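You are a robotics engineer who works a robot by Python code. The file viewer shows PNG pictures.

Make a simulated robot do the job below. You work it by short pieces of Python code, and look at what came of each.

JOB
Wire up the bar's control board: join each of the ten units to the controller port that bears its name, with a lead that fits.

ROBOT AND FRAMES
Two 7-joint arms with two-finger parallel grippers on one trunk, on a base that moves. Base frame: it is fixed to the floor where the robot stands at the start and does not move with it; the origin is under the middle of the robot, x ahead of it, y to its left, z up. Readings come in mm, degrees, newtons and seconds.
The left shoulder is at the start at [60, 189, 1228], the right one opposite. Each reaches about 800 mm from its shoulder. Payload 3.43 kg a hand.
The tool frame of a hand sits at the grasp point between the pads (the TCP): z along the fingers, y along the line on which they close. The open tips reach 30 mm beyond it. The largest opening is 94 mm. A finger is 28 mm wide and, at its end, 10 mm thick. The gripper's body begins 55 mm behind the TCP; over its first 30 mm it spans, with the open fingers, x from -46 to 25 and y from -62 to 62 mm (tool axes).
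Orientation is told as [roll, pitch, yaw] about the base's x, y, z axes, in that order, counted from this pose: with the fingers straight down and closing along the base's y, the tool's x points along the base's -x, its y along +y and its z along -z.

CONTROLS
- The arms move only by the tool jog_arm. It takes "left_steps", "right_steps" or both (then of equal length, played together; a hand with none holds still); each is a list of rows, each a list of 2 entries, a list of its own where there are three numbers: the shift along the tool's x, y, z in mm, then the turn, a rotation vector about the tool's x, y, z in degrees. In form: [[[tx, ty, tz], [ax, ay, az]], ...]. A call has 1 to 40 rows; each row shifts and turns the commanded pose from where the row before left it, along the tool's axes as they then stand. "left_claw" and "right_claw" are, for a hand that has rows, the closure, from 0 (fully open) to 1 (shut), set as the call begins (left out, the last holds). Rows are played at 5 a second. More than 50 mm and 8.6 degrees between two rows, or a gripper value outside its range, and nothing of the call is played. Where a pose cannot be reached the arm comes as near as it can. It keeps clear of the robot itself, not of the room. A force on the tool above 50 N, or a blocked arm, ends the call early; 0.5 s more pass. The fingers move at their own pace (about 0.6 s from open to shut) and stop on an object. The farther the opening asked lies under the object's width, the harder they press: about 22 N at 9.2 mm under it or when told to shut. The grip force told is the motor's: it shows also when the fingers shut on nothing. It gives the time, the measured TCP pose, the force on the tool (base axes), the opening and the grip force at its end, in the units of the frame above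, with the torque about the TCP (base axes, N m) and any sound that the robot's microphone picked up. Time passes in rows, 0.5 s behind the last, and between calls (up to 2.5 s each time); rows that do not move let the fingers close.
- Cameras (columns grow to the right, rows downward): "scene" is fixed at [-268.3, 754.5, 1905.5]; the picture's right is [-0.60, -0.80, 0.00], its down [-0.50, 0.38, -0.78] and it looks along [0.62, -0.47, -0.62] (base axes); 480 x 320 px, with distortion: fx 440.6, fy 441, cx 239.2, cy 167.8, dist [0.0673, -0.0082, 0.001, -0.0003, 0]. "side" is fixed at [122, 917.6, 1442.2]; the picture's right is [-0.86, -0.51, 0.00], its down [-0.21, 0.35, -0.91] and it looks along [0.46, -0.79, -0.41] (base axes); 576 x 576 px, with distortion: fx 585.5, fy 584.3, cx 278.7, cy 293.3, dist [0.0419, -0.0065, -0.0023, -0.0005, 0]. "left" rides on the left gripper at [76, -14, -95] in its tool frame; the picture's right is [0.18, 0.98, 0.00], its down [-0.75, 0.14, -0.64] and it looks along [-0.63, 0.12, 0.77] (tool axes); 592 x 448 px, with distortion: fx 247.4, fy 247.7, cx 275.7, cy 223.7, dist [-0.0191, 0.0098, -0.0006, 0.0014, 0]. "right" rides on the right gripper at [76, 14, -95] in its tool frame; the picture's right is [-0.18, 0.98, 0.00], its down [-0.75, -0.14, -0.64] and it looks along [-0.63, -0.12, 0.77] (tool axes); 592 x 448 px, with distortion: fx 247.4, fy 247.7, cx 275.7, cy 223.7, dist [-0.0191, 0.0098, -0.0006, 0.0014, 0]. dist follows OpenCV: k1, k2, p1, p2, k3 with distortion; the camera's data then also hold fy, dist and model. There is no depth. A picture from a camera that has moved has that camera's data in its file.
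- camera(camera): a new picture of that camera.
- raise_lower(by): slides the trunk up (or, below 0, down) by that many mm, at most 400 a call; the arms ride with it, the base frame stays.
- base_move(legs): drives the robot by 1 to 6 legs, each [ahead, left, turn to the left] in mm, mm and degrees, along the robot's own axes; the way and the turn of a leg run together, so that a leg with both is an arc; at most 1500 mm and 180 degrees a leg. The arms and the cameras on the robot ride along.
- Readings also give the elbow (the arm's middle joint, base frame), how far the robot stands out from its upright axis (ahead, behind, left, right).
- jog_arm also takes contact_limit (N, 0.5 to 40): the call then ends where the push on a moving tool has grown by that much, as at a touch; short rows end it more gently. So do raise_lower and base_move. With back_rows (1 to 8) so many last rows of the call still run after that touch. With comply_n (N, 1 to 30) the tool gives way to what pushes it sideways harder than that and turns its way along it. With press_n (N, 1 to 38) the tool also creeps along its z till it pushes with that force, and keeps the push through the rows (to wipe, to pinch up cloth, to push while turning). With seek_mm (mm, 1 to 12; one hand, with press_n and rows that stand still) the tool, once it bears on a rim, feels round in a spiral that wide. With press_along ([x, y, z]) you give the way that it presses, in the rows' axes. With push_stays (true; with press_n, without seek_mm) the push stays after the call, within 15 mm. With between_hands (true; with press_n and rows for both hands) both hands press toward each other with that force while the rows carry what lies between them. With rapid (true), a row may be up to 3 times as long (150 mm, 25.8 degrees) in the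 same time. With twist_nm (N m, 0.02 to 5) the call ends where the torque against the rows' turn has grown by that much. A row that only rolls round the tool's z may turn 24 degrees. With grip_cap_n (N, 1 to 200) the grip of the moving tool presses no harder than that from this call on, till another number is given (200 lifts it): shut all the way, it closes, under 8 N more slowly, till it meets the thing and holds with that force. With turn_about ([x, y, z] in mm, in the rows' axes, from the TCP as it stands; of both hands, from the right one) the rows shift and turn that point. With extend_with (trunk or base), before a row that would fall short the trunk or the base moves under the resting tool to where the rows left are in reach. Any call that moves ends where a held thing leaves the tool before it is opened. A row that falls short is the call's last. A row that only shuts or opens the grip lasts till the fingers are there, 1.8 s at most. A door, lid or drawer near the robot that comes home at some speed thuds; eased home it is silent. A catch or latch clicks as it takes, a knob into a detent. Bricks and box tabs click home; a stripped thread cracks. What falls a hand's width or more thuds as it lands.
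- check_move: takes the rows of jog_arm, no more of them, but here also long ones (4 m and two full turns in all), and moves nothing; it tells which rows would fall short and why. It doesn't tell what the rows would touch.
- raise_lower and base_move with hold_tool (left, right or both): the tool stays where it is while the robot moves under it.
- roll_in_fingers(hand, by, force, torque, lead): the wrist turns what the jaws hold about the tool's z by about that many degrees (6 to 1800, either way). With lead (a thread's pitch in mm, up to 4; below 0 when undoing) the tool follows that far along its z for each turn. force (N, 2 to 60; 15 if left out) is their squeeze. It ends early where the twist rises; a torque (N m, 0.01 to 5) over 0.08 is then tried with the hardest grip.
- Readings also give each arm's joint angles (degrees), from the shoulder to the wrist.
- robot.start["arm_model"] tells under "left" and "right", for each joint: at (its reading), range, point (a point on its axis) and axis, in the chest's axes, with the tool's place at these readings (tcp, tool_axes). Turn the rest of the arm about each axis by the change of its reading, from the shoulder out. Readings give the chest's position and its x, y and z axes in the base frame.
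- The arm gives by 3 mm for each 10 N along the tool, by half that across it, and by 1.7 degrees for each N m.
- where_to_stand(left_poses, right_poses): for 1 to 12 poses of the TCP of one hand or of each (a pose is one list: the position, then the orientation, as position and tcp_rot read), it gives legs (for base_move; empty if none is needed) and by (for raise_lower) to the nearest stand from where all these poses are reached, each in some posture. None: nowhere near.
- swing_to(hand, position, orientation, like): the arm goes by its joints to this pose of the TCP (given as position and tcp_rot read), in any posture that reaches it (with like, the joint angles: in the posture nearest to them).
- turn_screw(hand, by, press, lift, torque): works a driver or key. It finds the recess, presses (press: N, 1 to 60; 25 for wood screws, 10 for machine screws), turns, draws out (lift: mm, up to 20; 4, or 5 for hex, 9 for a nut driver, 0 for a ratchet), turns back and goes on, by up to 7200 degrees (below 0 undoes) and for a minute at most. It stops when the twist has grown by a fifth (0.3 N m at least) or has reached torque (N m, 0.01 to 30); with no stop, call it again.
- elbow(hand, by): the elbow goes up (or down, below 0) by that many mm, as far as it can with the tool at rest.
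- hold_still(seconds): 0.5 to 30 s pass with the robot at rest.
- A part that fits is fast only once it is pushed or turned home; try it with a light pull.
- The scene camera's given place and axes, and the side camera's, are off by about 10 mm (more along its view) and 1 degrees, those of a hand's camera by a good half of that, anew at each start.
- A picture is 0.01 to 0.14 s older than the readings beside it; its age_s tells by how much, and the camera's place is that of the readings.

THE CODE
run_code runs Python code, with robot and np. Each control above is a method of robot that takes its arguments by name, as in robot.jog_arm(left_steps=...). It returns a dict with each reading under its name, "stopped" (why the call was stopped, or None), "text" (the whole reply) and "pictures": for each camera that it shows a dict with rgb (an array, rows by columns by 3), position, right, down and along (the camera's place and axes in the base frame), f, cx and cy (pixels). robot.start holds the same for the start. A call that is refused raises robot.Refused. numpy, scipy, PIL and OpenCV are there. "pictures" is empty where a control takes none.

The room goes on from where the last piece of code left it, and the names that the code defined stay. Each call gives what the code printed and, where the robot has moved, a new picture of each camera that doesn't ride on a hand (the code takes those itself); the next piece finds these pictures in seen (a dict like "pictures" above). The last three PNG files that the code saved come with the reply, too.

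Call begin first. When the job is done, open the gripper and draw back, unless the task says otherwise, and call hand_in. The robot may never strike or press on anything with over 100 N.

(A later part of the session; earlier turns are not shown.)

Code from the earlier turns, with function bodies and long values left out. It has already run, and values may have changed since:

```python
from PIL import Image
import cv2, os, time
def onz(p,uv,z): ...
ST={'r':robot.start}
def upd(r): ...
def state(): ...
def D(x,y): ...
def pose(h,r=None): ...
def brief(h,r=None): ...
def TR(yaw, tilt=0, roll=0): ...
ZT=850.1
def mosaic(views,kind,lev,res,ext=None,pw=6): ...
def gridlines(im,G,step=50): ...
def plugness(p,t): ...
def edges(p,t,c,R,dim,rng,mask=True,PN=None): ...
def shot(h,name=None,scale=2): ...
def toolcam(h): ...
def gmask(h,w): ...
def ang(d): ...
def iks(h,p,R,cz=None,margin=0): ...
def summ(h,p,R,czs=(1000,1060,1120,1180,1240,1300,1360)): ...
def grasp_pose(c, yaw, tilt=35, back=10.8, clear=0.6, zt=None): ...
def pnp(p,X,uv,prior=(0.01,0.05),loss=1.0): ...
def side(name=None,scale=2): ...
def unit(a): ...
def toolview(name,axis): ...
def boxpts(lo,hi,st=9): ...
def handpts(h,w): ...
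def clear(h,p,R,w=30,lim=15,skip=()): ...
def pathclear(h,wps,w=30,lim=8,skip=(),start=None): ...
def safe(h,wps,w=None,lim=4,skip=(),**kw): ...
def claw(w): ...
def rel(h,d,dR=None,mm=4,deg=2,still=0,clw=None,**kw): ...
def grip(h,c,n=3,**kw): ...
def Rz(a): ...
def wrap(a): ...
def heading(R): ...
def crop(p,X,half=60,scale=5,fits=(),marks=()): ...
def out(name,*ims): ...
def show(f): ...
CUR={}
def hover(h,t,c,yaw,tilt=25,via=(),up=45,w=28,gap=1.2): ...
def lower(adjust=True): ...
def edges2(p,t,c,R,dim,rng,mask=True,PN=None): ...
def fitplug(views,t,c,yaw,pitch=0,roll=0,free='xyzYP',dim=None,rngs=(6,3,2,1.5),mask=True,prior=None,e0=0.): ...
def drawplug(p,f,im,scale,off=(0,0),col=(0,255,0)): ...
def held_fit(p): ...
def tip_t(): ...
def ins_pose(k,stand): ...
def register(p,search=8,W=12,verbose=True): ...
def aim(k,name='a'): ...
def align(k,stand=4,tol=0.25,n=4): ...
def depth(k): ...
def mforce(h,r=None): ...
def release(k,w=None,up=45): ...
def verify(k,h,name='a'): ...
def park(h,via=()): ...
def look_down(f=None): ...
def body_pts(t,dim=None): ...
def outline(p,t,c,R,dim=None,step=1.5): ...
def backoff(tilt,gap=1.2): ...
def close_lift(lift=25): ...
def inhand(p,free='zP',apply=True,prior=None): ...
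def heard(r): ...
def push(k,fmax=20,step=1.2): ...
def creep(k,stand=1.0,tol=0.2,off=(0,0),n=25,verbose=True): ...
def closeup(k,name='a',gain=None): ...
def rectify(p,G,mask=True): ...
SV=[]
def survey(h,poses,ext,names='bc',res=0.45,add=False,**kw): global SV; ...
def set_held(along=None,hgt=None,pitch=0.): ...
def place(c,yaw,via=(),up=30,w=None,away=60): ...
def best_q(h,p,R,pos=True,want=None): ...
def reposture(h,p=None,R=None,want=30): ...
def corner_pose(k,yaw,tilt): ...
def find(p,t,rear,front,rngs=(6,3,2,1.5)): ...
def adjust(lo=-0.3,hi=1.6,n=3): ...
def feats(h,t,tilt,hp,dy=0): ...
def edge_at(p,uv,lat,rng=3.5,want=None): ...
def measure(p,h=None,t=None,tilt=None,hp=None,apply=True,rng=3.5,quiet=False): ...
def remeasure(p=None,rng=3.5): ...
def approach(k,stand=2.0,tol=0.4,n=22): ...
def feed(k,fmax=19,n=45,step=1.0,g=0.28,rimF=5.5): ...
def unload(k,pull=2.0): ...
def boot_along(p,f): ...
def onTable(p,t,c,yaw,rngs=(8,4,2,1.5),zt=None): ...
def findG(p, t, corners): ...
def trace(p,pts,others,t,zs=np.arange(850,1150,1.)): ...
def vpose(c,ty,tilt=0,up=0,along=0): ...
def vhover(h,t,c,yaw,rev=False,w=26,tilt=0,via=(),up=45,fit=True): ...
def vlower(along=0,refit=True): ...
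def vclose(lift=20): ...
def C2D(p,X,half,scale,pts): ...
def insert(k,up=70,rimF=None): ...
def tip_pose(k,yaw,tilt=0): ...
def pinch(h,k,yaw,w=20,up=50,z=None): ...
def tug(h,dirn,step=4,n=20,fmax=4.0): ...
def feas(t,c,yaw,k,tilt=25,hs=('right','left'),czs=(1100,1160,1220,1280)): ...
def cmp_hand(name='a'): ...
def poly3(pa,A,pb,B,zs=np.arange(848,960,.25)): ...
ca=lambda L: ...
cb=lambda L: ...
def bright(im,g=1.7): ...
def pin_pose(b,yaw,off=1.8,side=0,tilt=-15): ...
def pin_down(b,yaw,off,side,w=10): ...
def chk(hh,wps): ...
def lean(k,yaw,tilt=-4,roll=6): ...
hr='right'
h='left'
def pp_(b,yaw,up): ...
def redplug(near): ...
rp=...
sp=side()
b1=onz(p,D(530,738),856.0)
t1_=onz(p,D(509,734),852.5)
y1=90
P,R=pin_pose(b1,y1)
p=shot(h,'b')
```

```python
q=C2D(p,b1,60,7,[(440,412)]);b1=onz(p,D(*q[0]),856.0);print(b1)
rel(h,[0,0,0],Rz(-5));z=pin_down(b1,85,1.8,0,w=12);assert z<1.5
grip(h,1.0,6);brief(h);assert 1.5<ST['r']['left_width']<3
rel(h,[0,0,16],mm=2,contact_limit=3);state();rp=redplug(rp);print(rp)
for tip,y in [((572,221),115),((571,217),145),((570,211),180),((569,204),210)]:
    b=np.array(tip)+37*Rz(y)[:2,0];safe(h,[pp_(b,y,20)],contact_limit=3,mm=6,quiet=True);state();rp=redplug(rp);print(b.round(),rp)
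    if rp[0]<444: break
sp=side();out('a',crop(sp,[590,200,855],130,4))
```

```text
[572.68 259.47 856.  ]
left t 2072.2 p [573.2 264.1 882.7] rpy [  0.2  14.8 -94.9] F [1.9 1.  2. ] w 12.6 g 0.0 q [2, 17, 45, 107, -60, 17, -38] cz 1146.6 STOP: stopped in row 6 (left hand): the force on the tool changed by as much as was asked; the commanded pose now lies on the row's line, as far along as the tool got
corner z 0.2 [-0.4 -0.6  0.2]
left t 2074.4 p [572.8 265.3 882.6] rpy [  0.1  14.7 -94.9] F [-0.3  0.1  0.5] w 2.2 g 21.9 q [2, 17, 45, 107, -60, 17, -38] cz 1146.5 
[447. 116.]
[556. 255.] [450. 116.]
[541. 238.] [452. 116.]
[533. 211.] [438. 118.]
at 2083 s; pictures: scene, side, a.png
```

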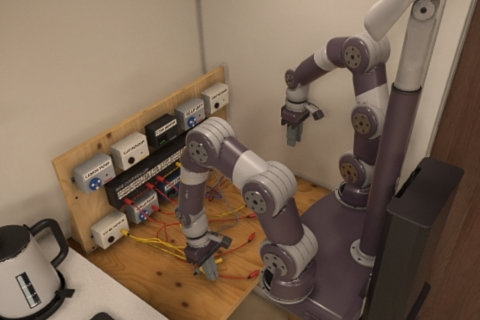

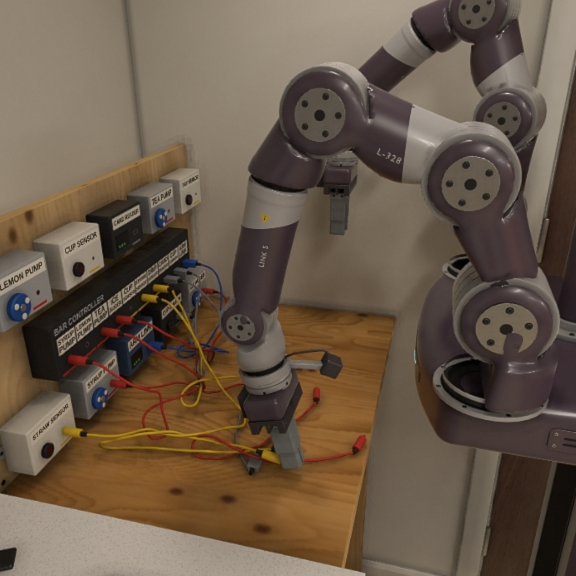

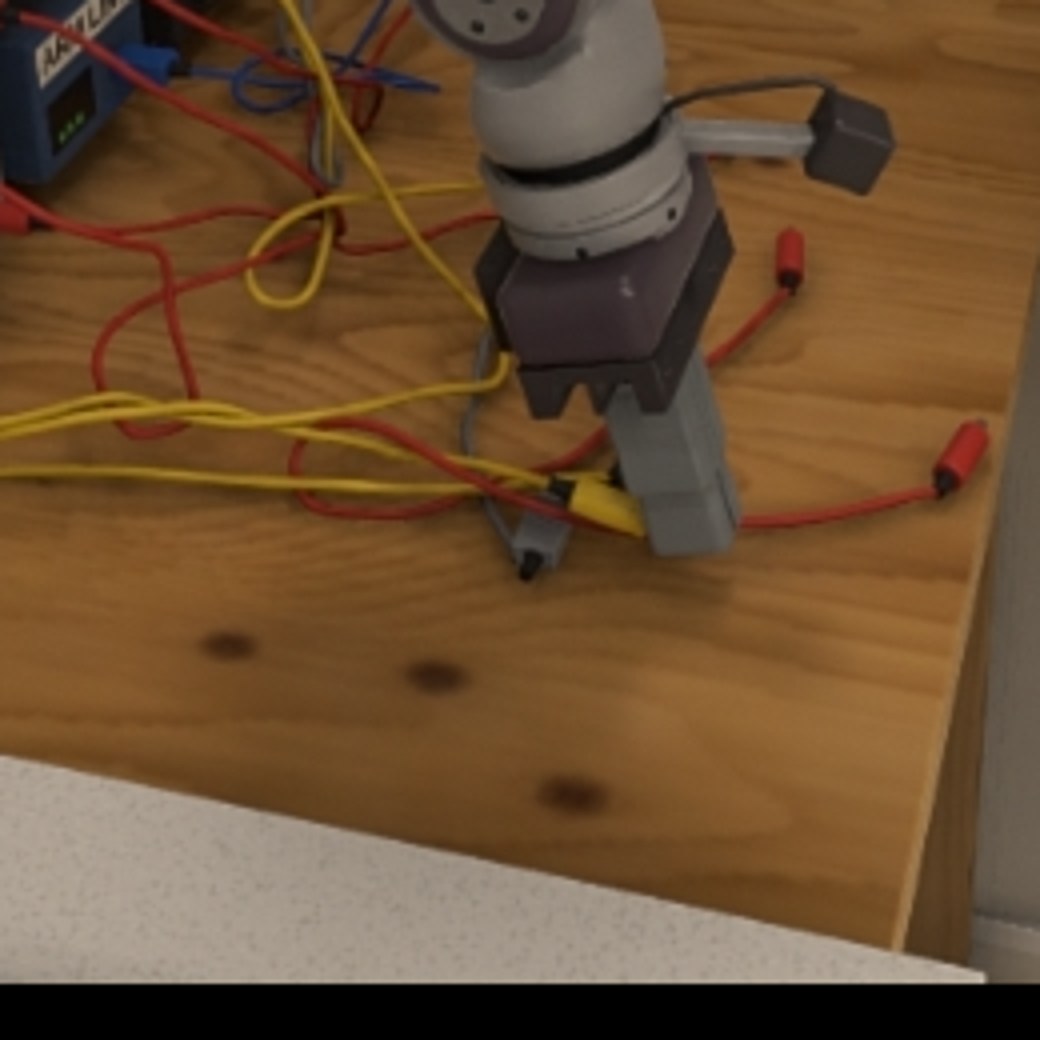

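```python
brief('left');via=[((540,-100,1040),TR(20,0)),((490,30,1000),TR(55,0))]
for tilt,roll in [(0,6),(-4,6),(4,6),(4,8),(8,8)]:
    P,R=lean((440,117),75,tilt,roll);print(tilt,roll,chk('right',via+[(P+[0,0,60],R),(P,R)]))
```

```text
left t 2083.3 p [527.9 210.3 902.3] rpy [ 0.1 15.   0.4] F [-0.4  0.5 -0.6] w 2.2 g 22.2 q [1, 20, 36, 111, 0, 28, 0] cz 1146.5 
0 6 every row is in reach
-4 6 every row is in reach
4 6 every row is in reach
4 8 every row is in reach
8 8 every row is in reach
at 2083 s; pictures: scene, side
```

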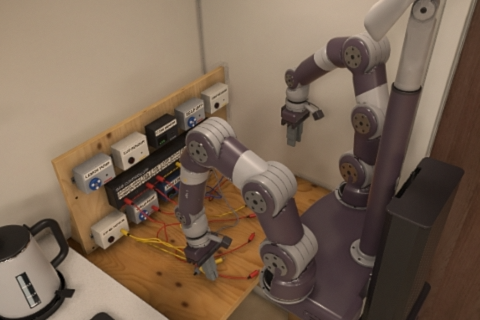

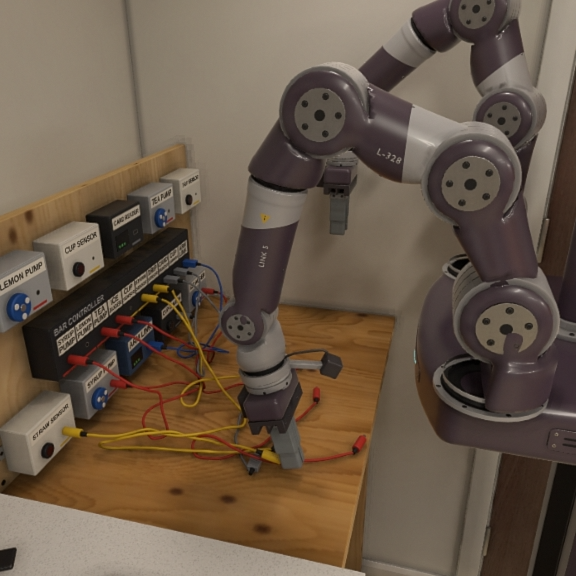

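```python
from scipy.spatial import cKDTree
def h2h(hh,P,R,w=26):
    o='left' if hh=='right' else 'right';po,Ro=pose(o);A=np.vstack(list(handpts(hh,w).values()))@R.T+P;B=np.vstack(list(handpts(o,26).values()))@Ro.T+po
    return round(float(cKDTree(B).query(A)[0].min()),1)
P,R=lean((440,117),75,5,6);print([h2h('right',P+[0,0,z],R) for z in(0,30,60,100)])
safe('right',via+[(P+[0,-10,70],R),(P+[0,0,40],R)],claw=claw(26));state();p=shot('right','b');out('a',crop(p,[440,117,856],70,5,marks=[[440,117,856]]))
```

```text
[44.6, 32.8, 30.4, 32.0]
right t 2087.9 p [443.  113.9 922.2] rpy [ 5.9 -4.7 74.7] F [-0.3  0.6 -0.4] w 25.8 g 0.0 q [-56, 19, 32, 110, 24, 18, -42] cz 1147.4
at 2088 s; pictures: scene, side, b.png, a.png
```

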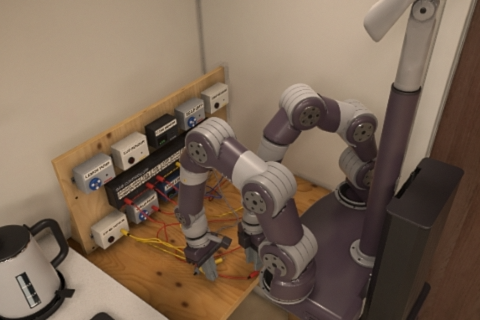

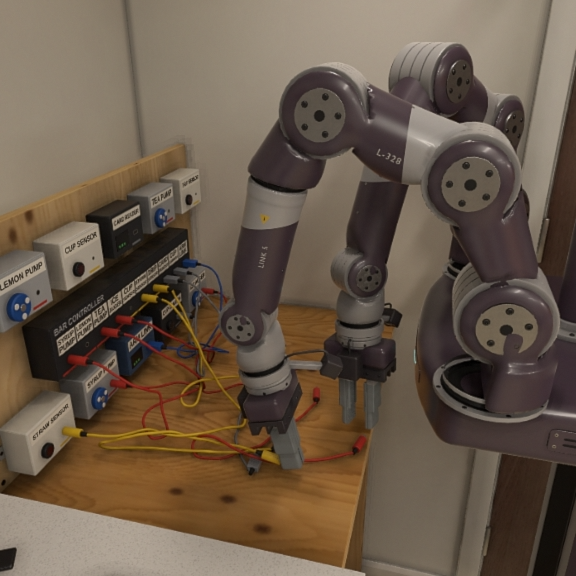

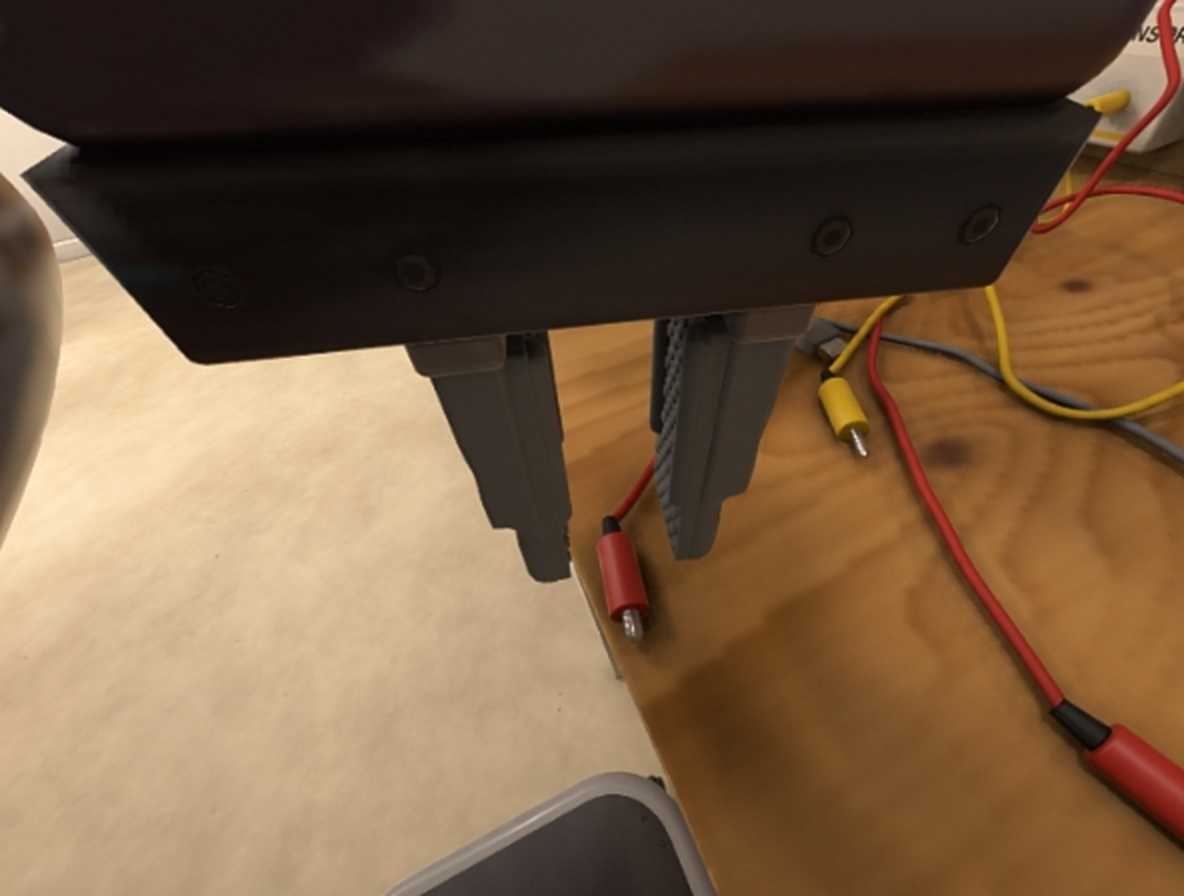

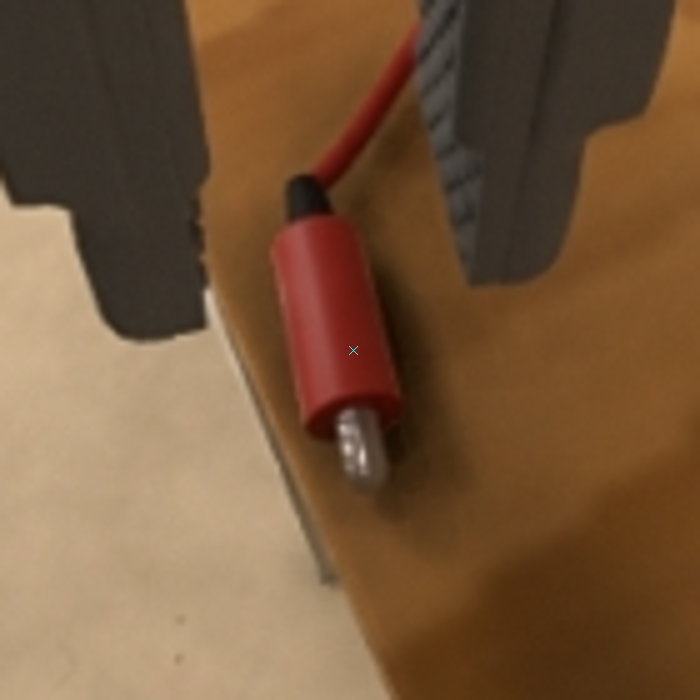

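```python
a=onz(p,D(614,540),856.2);b=onz(p,D(629,614),856.2);c=(a+b)/2;y=np.degrees(np.arctan2(*(b-a)[[1,0]]));print(c,y)
P,R=lean(c[:2]+np.array([0.3,-1]),wrap(y+180),3,6);d=P-p['tp'];rel(hr,d+[0,0,15],R@p['tR'].T,mm=8);state();p=shot(hr);d=P-p['tp'];rel(hr,[d[0],d[1],0])
r=rel(hr,[0,0,d[2]+4],mm=3,contact_limit=3)
if not r['stopped']: r=rel(hr,[0,0,-8],mm=0.7,contact_limit=2.5)
state();p=shot(hr);tz=(p['tp']+p['tR']@[0,0,30]-[0,0,ZT]);print('tip z',tz.round(1));out('a',crop(p,c,60,6));assert tz[2]<4.5
grip(hr,1.0,6);brief(hr);assert ST['r']['right_width']>10.5
rel(hr,[0,-5,35],mm=3,contact_limit=3)
P,R=lean((492,40),72,0,0);safe(hr,[(P+[0,0,38],R),(P+[0,0,9],R)],contact_limit=3,lim=2)
r=rel(hr,[0,0,-13],mm=1,contact_limit=2.5);brief(hr);grip(hr,claw(24),5);rel(hr,[0,0,20],mm=4,contact_limit=4)
safe(hr,[((530,40,1000),TR(50,0))],claw=claw(70));state();p=shot(hr,'b')
safe(hr,[((540,-100,1060),TR(20,0)),((545,-250,1100),TR(0,0))],claw=claw(22))
```

```text
[439.23 121.78 856.2 ] -103.59305397954985
tip z [437.8 120.5   3.1]
right t 2095.8 p [441.2 118.1 883.7] rpy [ 6.2 -3.2 76.8] F [ 0.3 -0.5 -0.3] w 11.5 g 22.3 q [-57, 26, 35, 105, 26, 16, -46] cz 1147.4 
right t 2103.8 p [491.8  40.  893.3] rpy [ 0.   0.  71.9] F [-0.1 -0.6  0.5] w 11.5 g 22.0 q [-45, 22, 32, 114, -1, 11, -26] cz 1147.4 
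right t 2106.6 p [491.2  38.6 884.1] rpy [ 0.   0.  71.9] F [ 0.2 -0.4 -1.5] w 11.5 g 22.3 q [-45, 24, 33, 113, -1, 10, -27] cz 1147.4 STOP: stopped in row 12 (right hand): the force on the tool changed by as much as was asked; the commanded pose now lies on the row's line, as far along as the tool got
right t 2110.5 p [ 531.2   40.1 1000. ] rpy [-0.1 -0.1 49.9] F [ 0.4 -0.3 -0.7] w 70.2 g 0.1 q [-40, 12, 22, 113, 0, 33, -10] cz 1147.4 
right t 2114.3 p [ 543.9 -249.2 1102. ] rpy [ 0.1  0.  -0.1] F [ 0.2 -0.9  0.3] w 22.2 g 0.0 q [16, -5, 15, 121, 0, 50, -16] cz 1147.8
at 2115 s; pictures: scene, side, a.png, b.png
```

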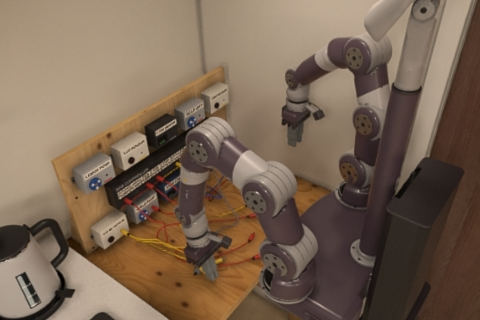

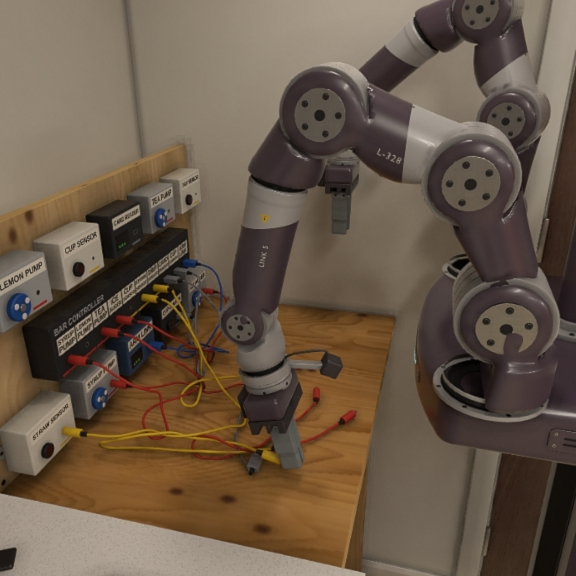

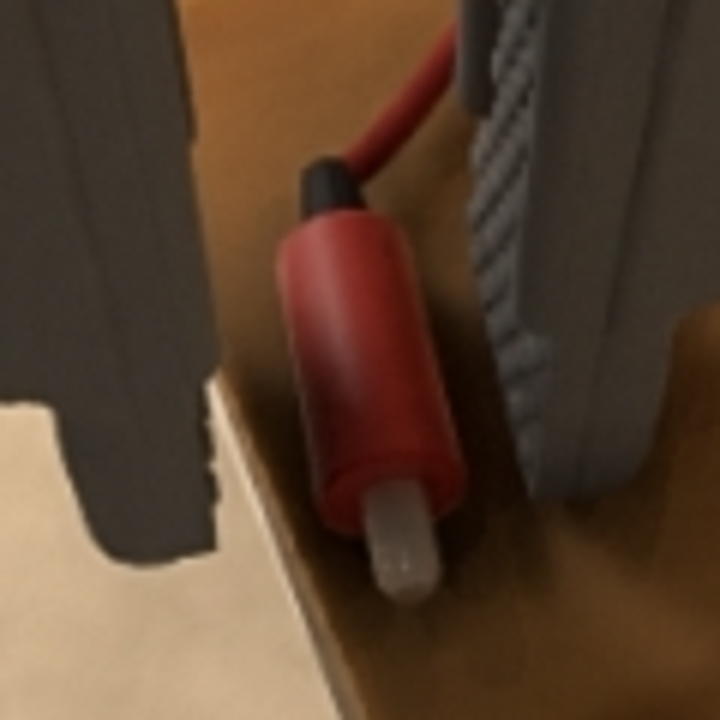

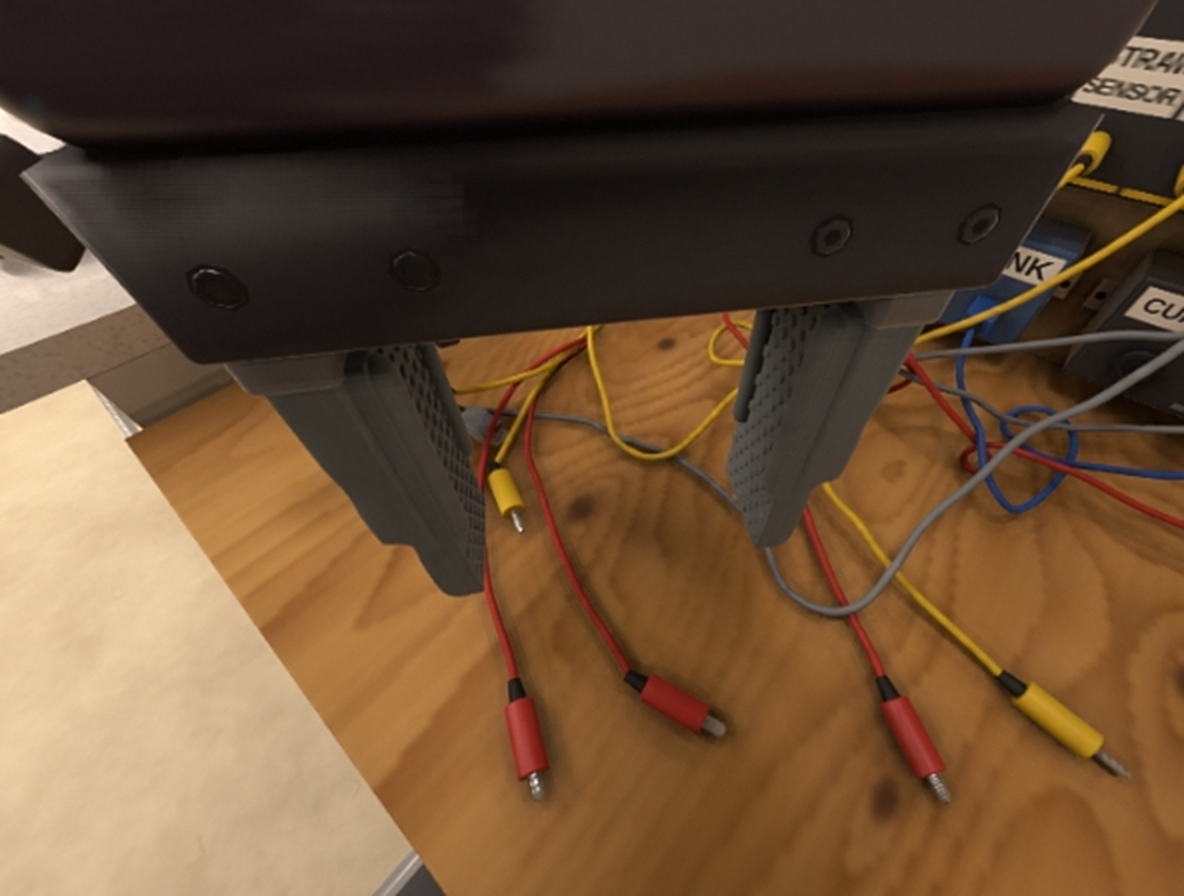

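```python
sp=side()
for z in (852,865,880,895): print(z,onz(p,D(655,457),z).round(),onz(SV[1],D(865,670),z).round(),onz(sp,(244,424),z).round())
im,G=mosaic([p],'table',853,0.4,(420,760,-140,260),pw=14);Image.fromarray(gridlines(im,G)).save('a.png')
```

```text
852 [635. 102. 852.] [629. 112. 852.] [627. 116. 852.]
865 [627.  96. 865.] [625. 117. 865.] [621. 132. 865.]
880 [617.  89. 880.] [619. 123. 880.] [614. 151. 880.]
895 [607.  82. 895.] [614. 129. 895.] [608. 169. 895.]
at 2117 s; pictures: a.png
```

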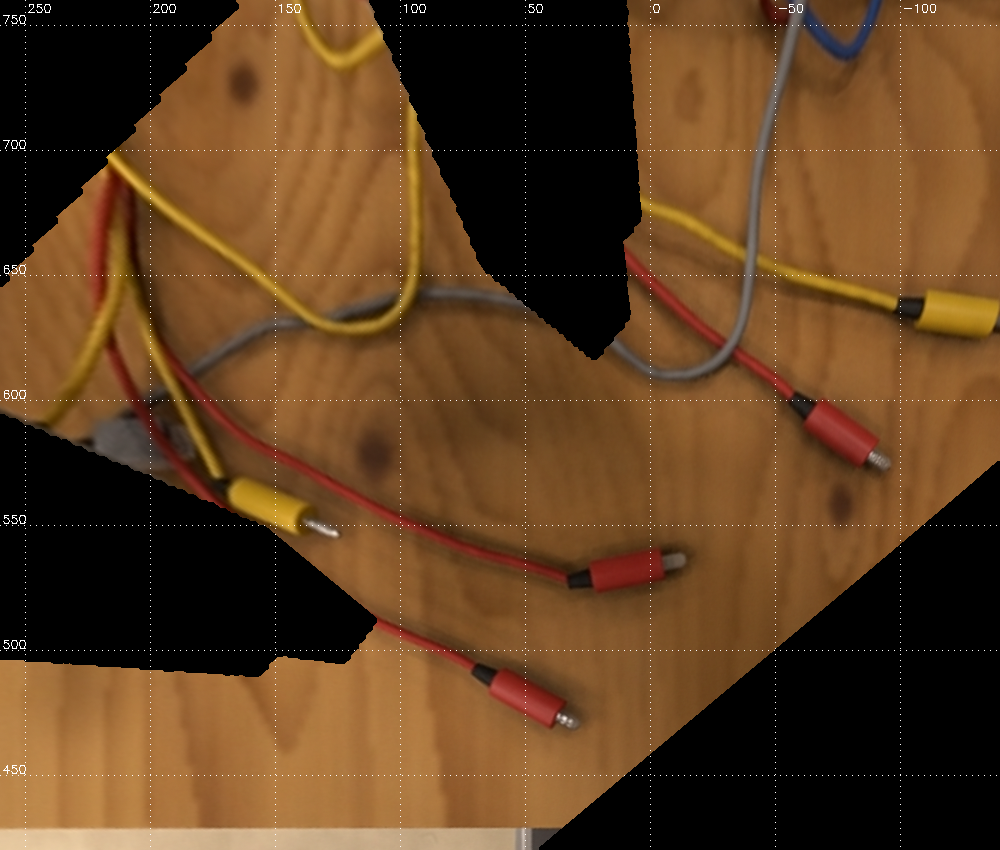

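```python
rp=np.array([480,52])
for b,y,up in [((537,200),195,40),((552,165),225,45),((572,120),245,40),((587,80),260,30)]:
    safe(h,[pp_(b,y,up)],contact_limit=3,mm=8,quiet=True);state();rp=redplug(rp);print(b,rp,mforce(h).round(1))
    if rp[0]<444: break
sp=side();out('a',crop(sp,[590,170,855],130,4))
```

```text
(537, 200) [461.  63.] [-0.  -0.1 -0.2]
(552, 165) [453.  67.] [-0.1 -0.4 -0.2]
(572, 120) [441.  73.] [-0.  -0.5  0.2]
at 2126 s; pictures: scene, side, a.png
```

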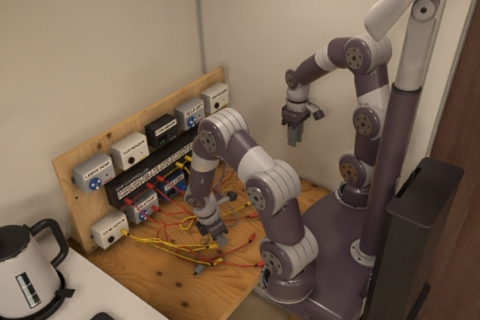

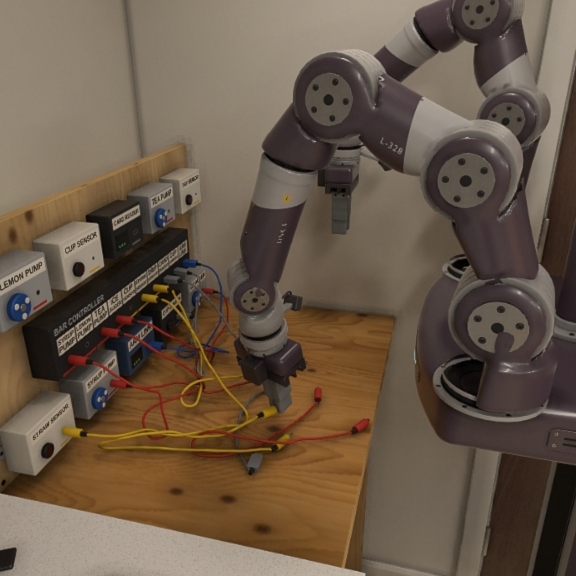

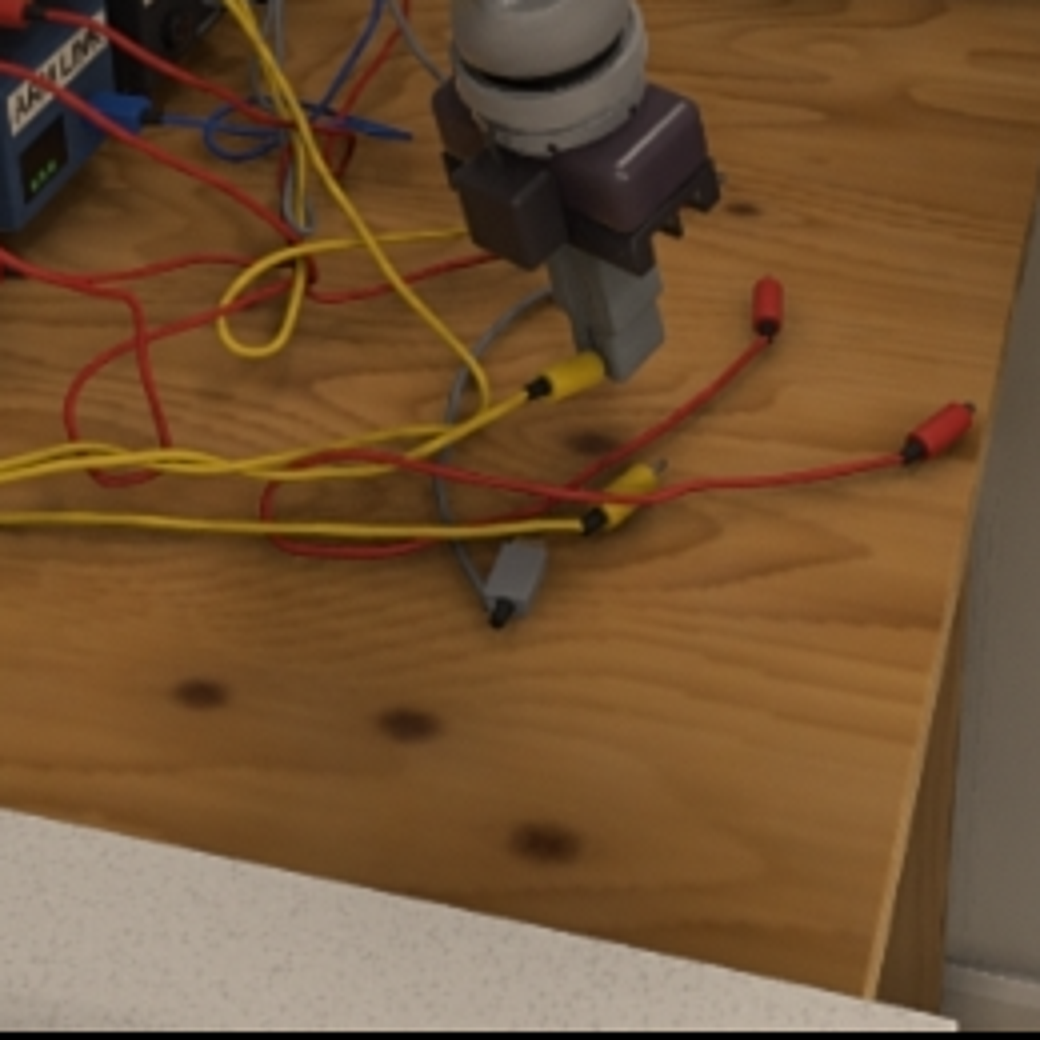

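```python
rel(h,[10,0,0],mm=3,contact_limit=3);state();rp=redplug(rp);print(rp)
via=[((500,-120,1040),TR(30,0)),((460,0,1000),TR(55,0))]
P,R=lean((442,72),60,0,4);print([h2h('right',P+[0,0,z],R) for z in(0,30,60,100)],chk('right',via+[(P+[0,0,60],R),(P,R)]))
safe('right',via+[(P+[0,-10,70],R),(P+[0,0,40],R)],claw=claw(26));state();p=shot('right','b');out('a',crop(p,[441,73,856],70,5,marks=[[441,73,856]]))
```

```text
[443.  73.]
[54.6, 54.1, 50.3, 52.7] right hand would fall short: row 12, 13 (row 12: the arm would meet the robot's body; short by 25.0 mm and 0.0 degrees; the last pose is in reach with the trunk moved by 50.0 mm; with extend_with the 
Traceback (most recent call last):
  File "code222", line 4, in <module>
    safe('right',via+[(P+[0,-10,70],R),(P+[0,0,40],R)],claw=claw(26));state();p=shot('right','b');out('a',crop(p,[441,73,856],70,5,marks=[[441,73,856]]))
    ~~~~^^^^^^^^^^^^^^^^^^^^^^^^^^^^^^^^^^^^^^^^^^^^^^^^^^^^^^^^^^^^^
  File "code28", line 45, in safe
    return go(h,wps,**kw)
  File "code14", line 7, in go
    if 'every row is in reach' not in t: raise Fail('check: '+t)
                                         ^^^^^^^^^^^^^^^^^^^^^^^
Fail: check: right hand would fall short: row 16 (row 16: the arm would meet the robot's body; short by 14.0 mm and 0.0 degrees; the last pose is in reach with the trunk moved by -50.0 mm; with extend_with the robot looks for a place from which the rows are in reach)
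at 2128 s; pictures: scene, side
```

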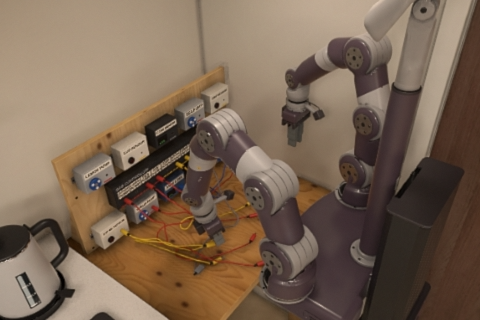

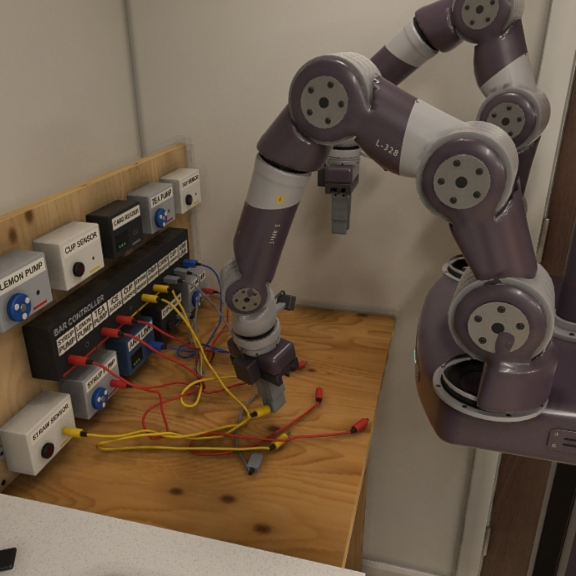

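```python
for b,y,up in [((588,121),248,36),((591,121),251,29),((592,120),254,22),((592,119),256,15),((592,119),257,8)]:
    safe(h,[pp_(b,y,up)],contact_limit=3,mm=4,quiet=True,lim=2);state();rp=redplug(rp);print(b,rp)
    if rp[0]<440: break
sp=side();out('a',crop(sp,[590,170,855],130,4))
```

```text
(588, 121) [444.  73.]
(591, 121) [446.  71.]
(592, 120) [449.  70.]
(592, 119) [451.  70.]
(592, 119) [454.  68.]
at 2136 s; pictures: scene, side, a.png
```

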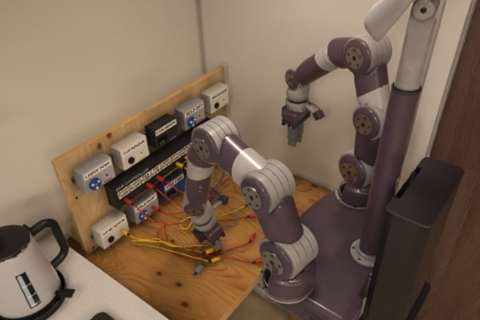

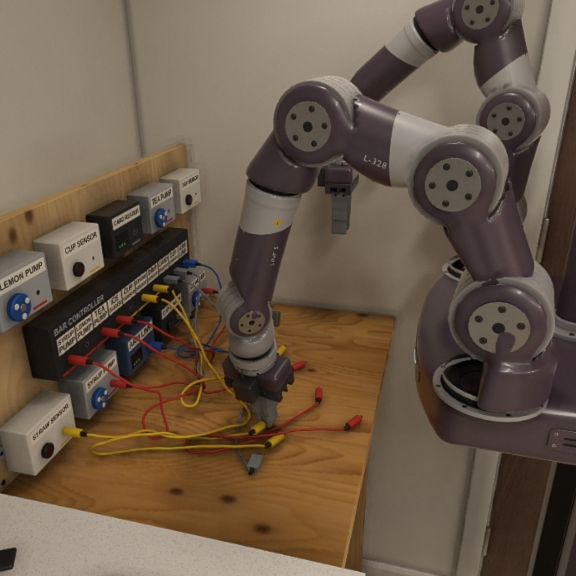

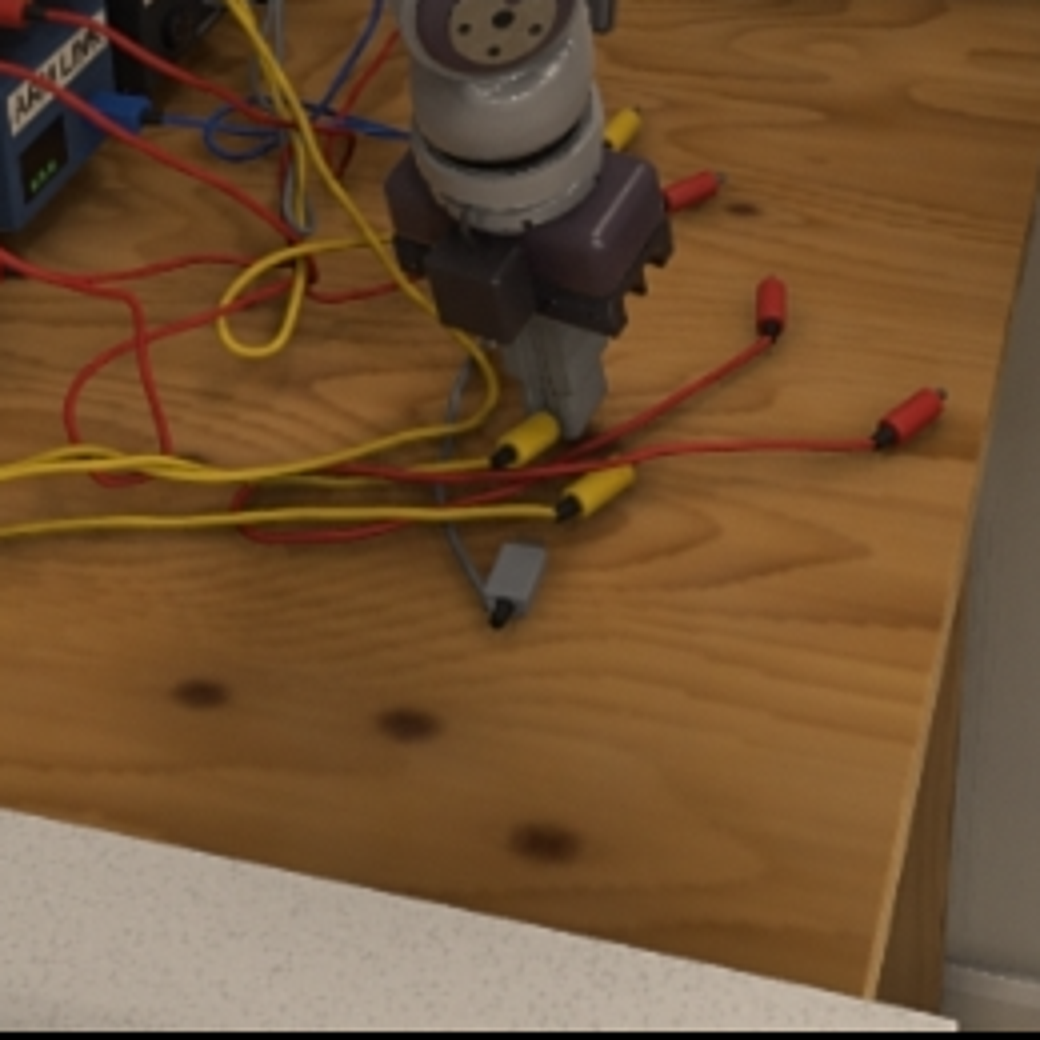

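```python
r=rel(h,[0,0,-11],mm=1,contact_limit=2.5);brief(h)
grip(h,claw(10),5);rel(h,[0,0,20],mm=4,contact_limit=4);rel(h,[0,0,40],mm=8);state();rp=redplug(rp);print(rp)
survey(h,[((520,90,1010),TR(35,-5)),((630,170,1000),TR(10,0))],(420,820,-60,300),names='cb',res=0.4)
```

```text
left t 2138.6 p [591.5 113.4 882.5] rpy [-0.3 15.3 76.8] F [0.6 0.2 0.4] w 2.2 g 22.3 q [-7, 25, 38, 103, 45, 22, 41] cz 1147.8 STOP: stopped in row 11 (left hand): the force on the tool changed by as much as was asked; the commanded pose now lies on the row's line, as far along as the tool got
[457.  66.]
[779, 780]
left t 2148.1 p [632.3 169.7 999.8] rpy [-0.1  0.1 10. ] F [ 1.1 -0.3 -0.6] w 93.7 g 0.0 q [-5, 16, 22, 107, 0, 36, 16] cz 1146.1
at 2148 s; pictures: scene, side, c.png, b.png, a.png
```

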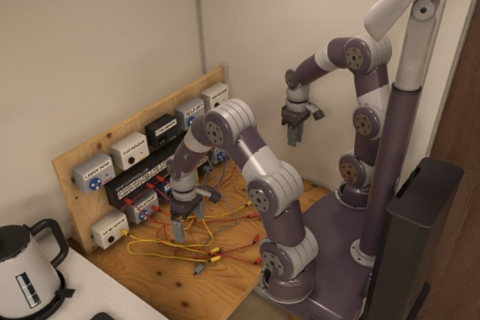

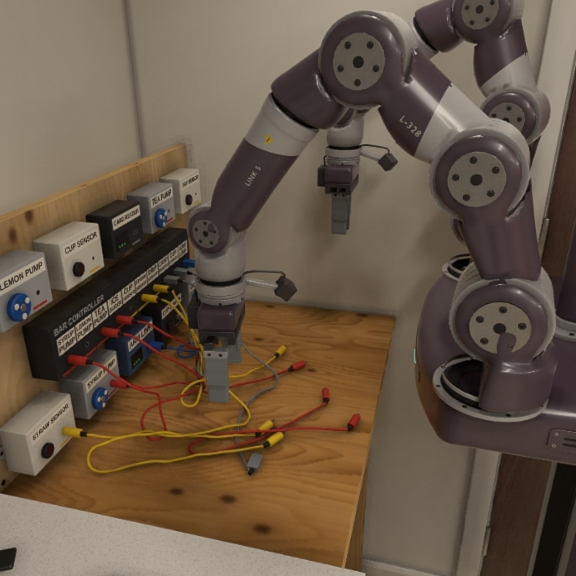

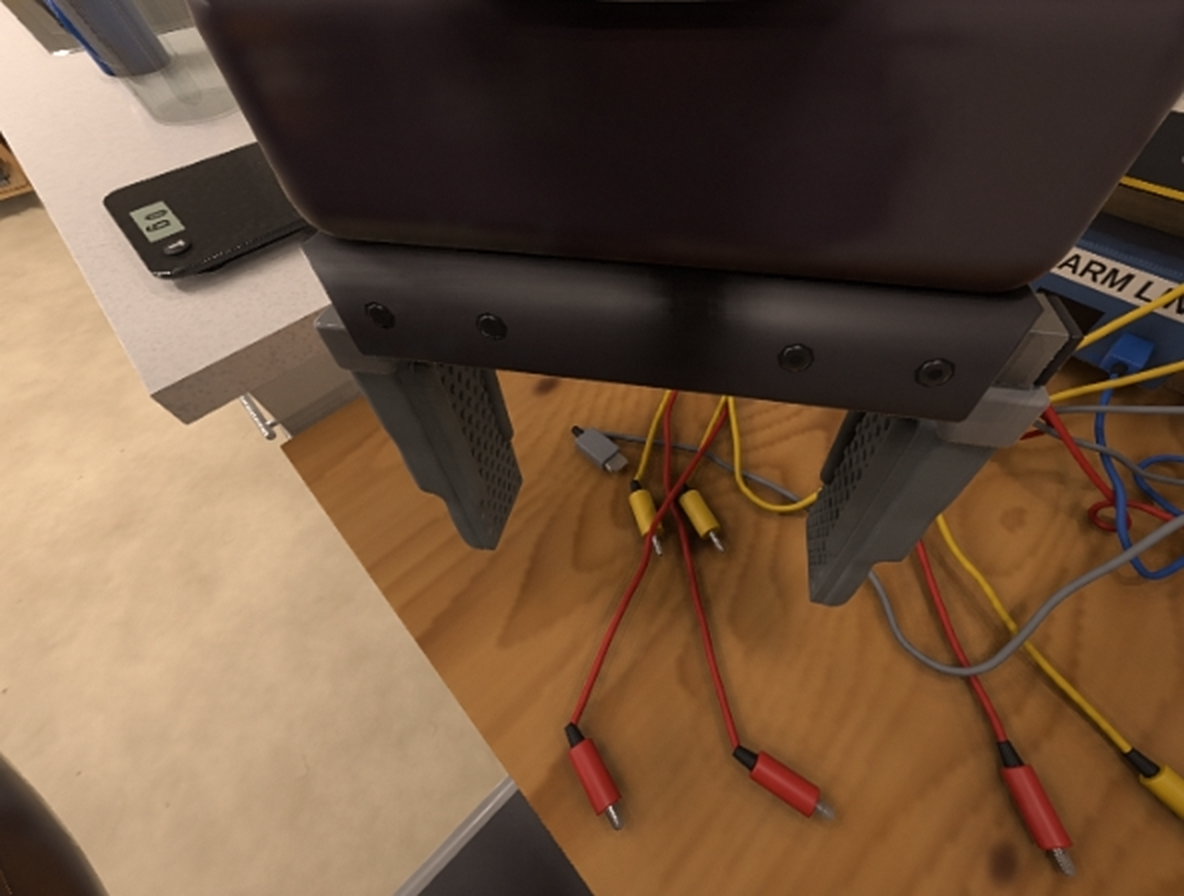

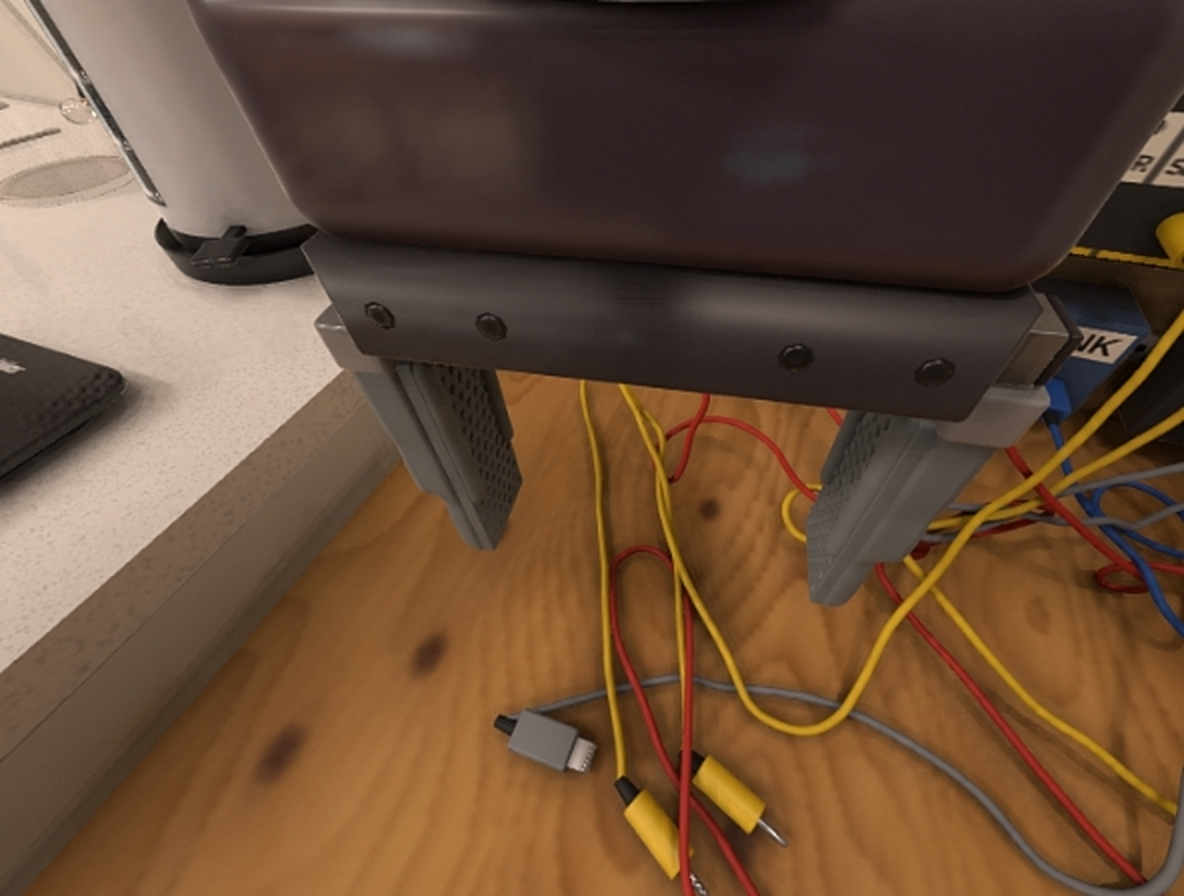

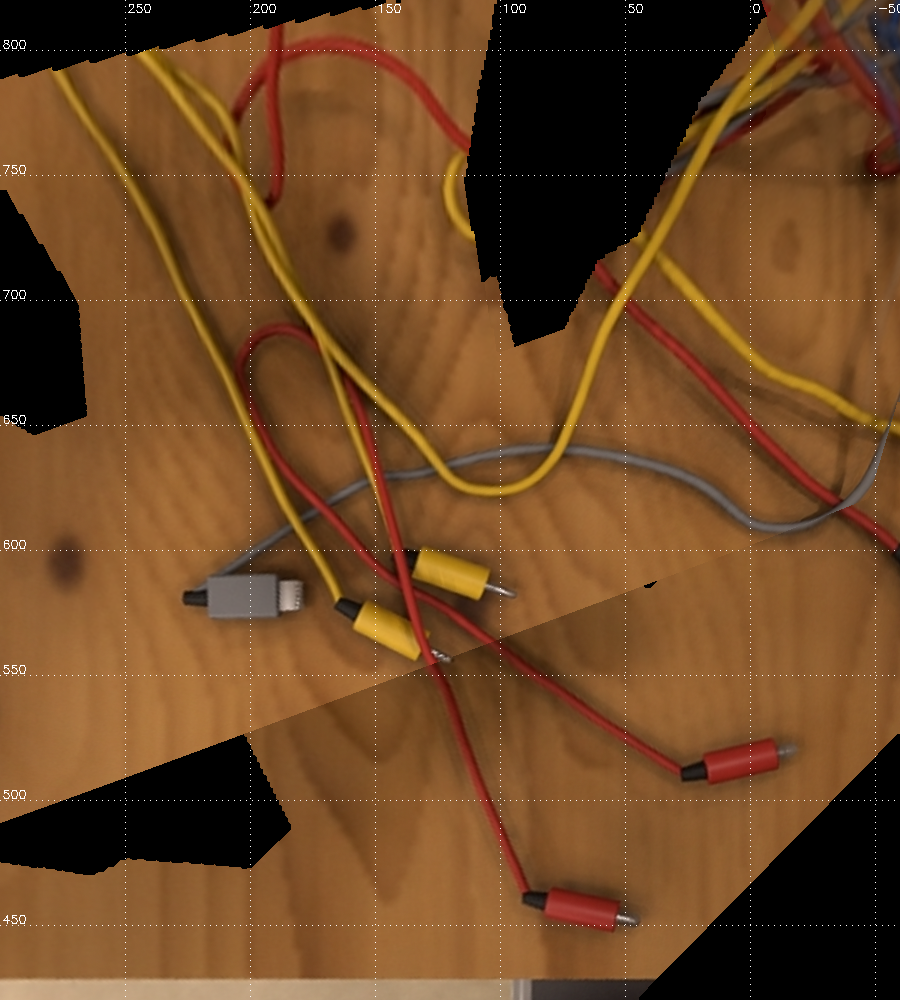

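```python
p=SV[0];ran=find(p,'R',(580,745),(608,807));feas('R',ran['c'],ran['yaw'],'c1',tilt=30,hs=('left',),czs=(1060,1100,1140,1180))
gp,gR=grasp_pose(ran['c'],ran['yaw'],30,backoff(30,1.2),0)
via=[((590,130,1010),TR(-50,10)),((500,100,980),TR(-95,28))]
print(chk(h,via+[(gp+[0,0,45],gR),(gp,gR)]))
```

```text
guess [456.4  66.8 856.2] -104 c [456.4  67.2 856.2] yaw -104.1 pitch 0.0 rms 0.56 n [(779, 0.83)]
left grasp  | 1060: q6 31..36 q5 64 q7 -158 | 1100: q6 29..34 q5 68 q7 -160 | 1140: q6 29..32 q5 95 q7 153 | 1180: q6 29..34 q5 104 q7 149 []
left c1  | 1060: q6 30..51 q5 -3 q7 6 | 1100: q6 22..49 q5 -3 q7 7 | 1140: q6 16..45 q5 -4 q7 7 | 1180: q6 10..39 q5 -5 q7 9 [(1.4, 'finger', 'ctrl'), (10.5, 'block', 'lenst1')]
every row is in reach
at 2148 s; pictures: scene, side
```

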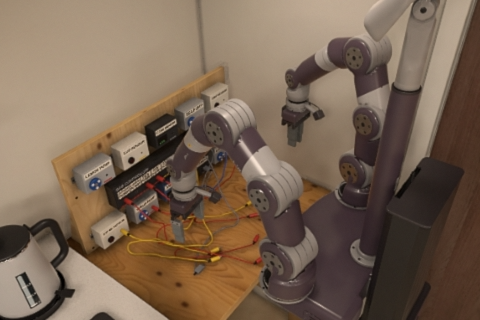

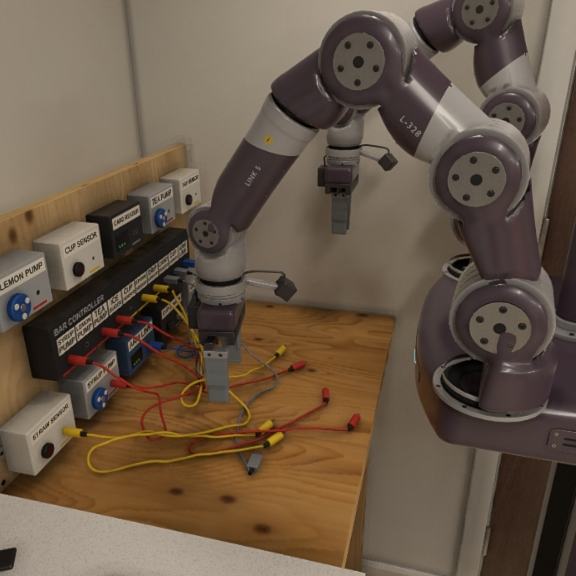

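```python
upd(robot.raise_lower(by=-40,hold_tool='both'));state();CUR['name']='RAn'
f=hover(h,'R',ran['c'],ran['yaw'],30,via=via,w=22,up=45)
```

```text
clear [(1.1, 'finger', 'table')]
left t 2154.9 p [461.   84.3 930.8] rpy [   0.   -29.7 -104. ] F [0.2 0.3 0. ] w 22.3 g 0.1 q [-6, -7, 53, 123, 65, 33, -159] cz 1123.8 
c [456.1  67.3 856.2] yaw -103.2 pitch 0.0 rms 0.51 n [(781, 0.86)]
at 2155 s; pictures: scene, side, a.png, b.png
```

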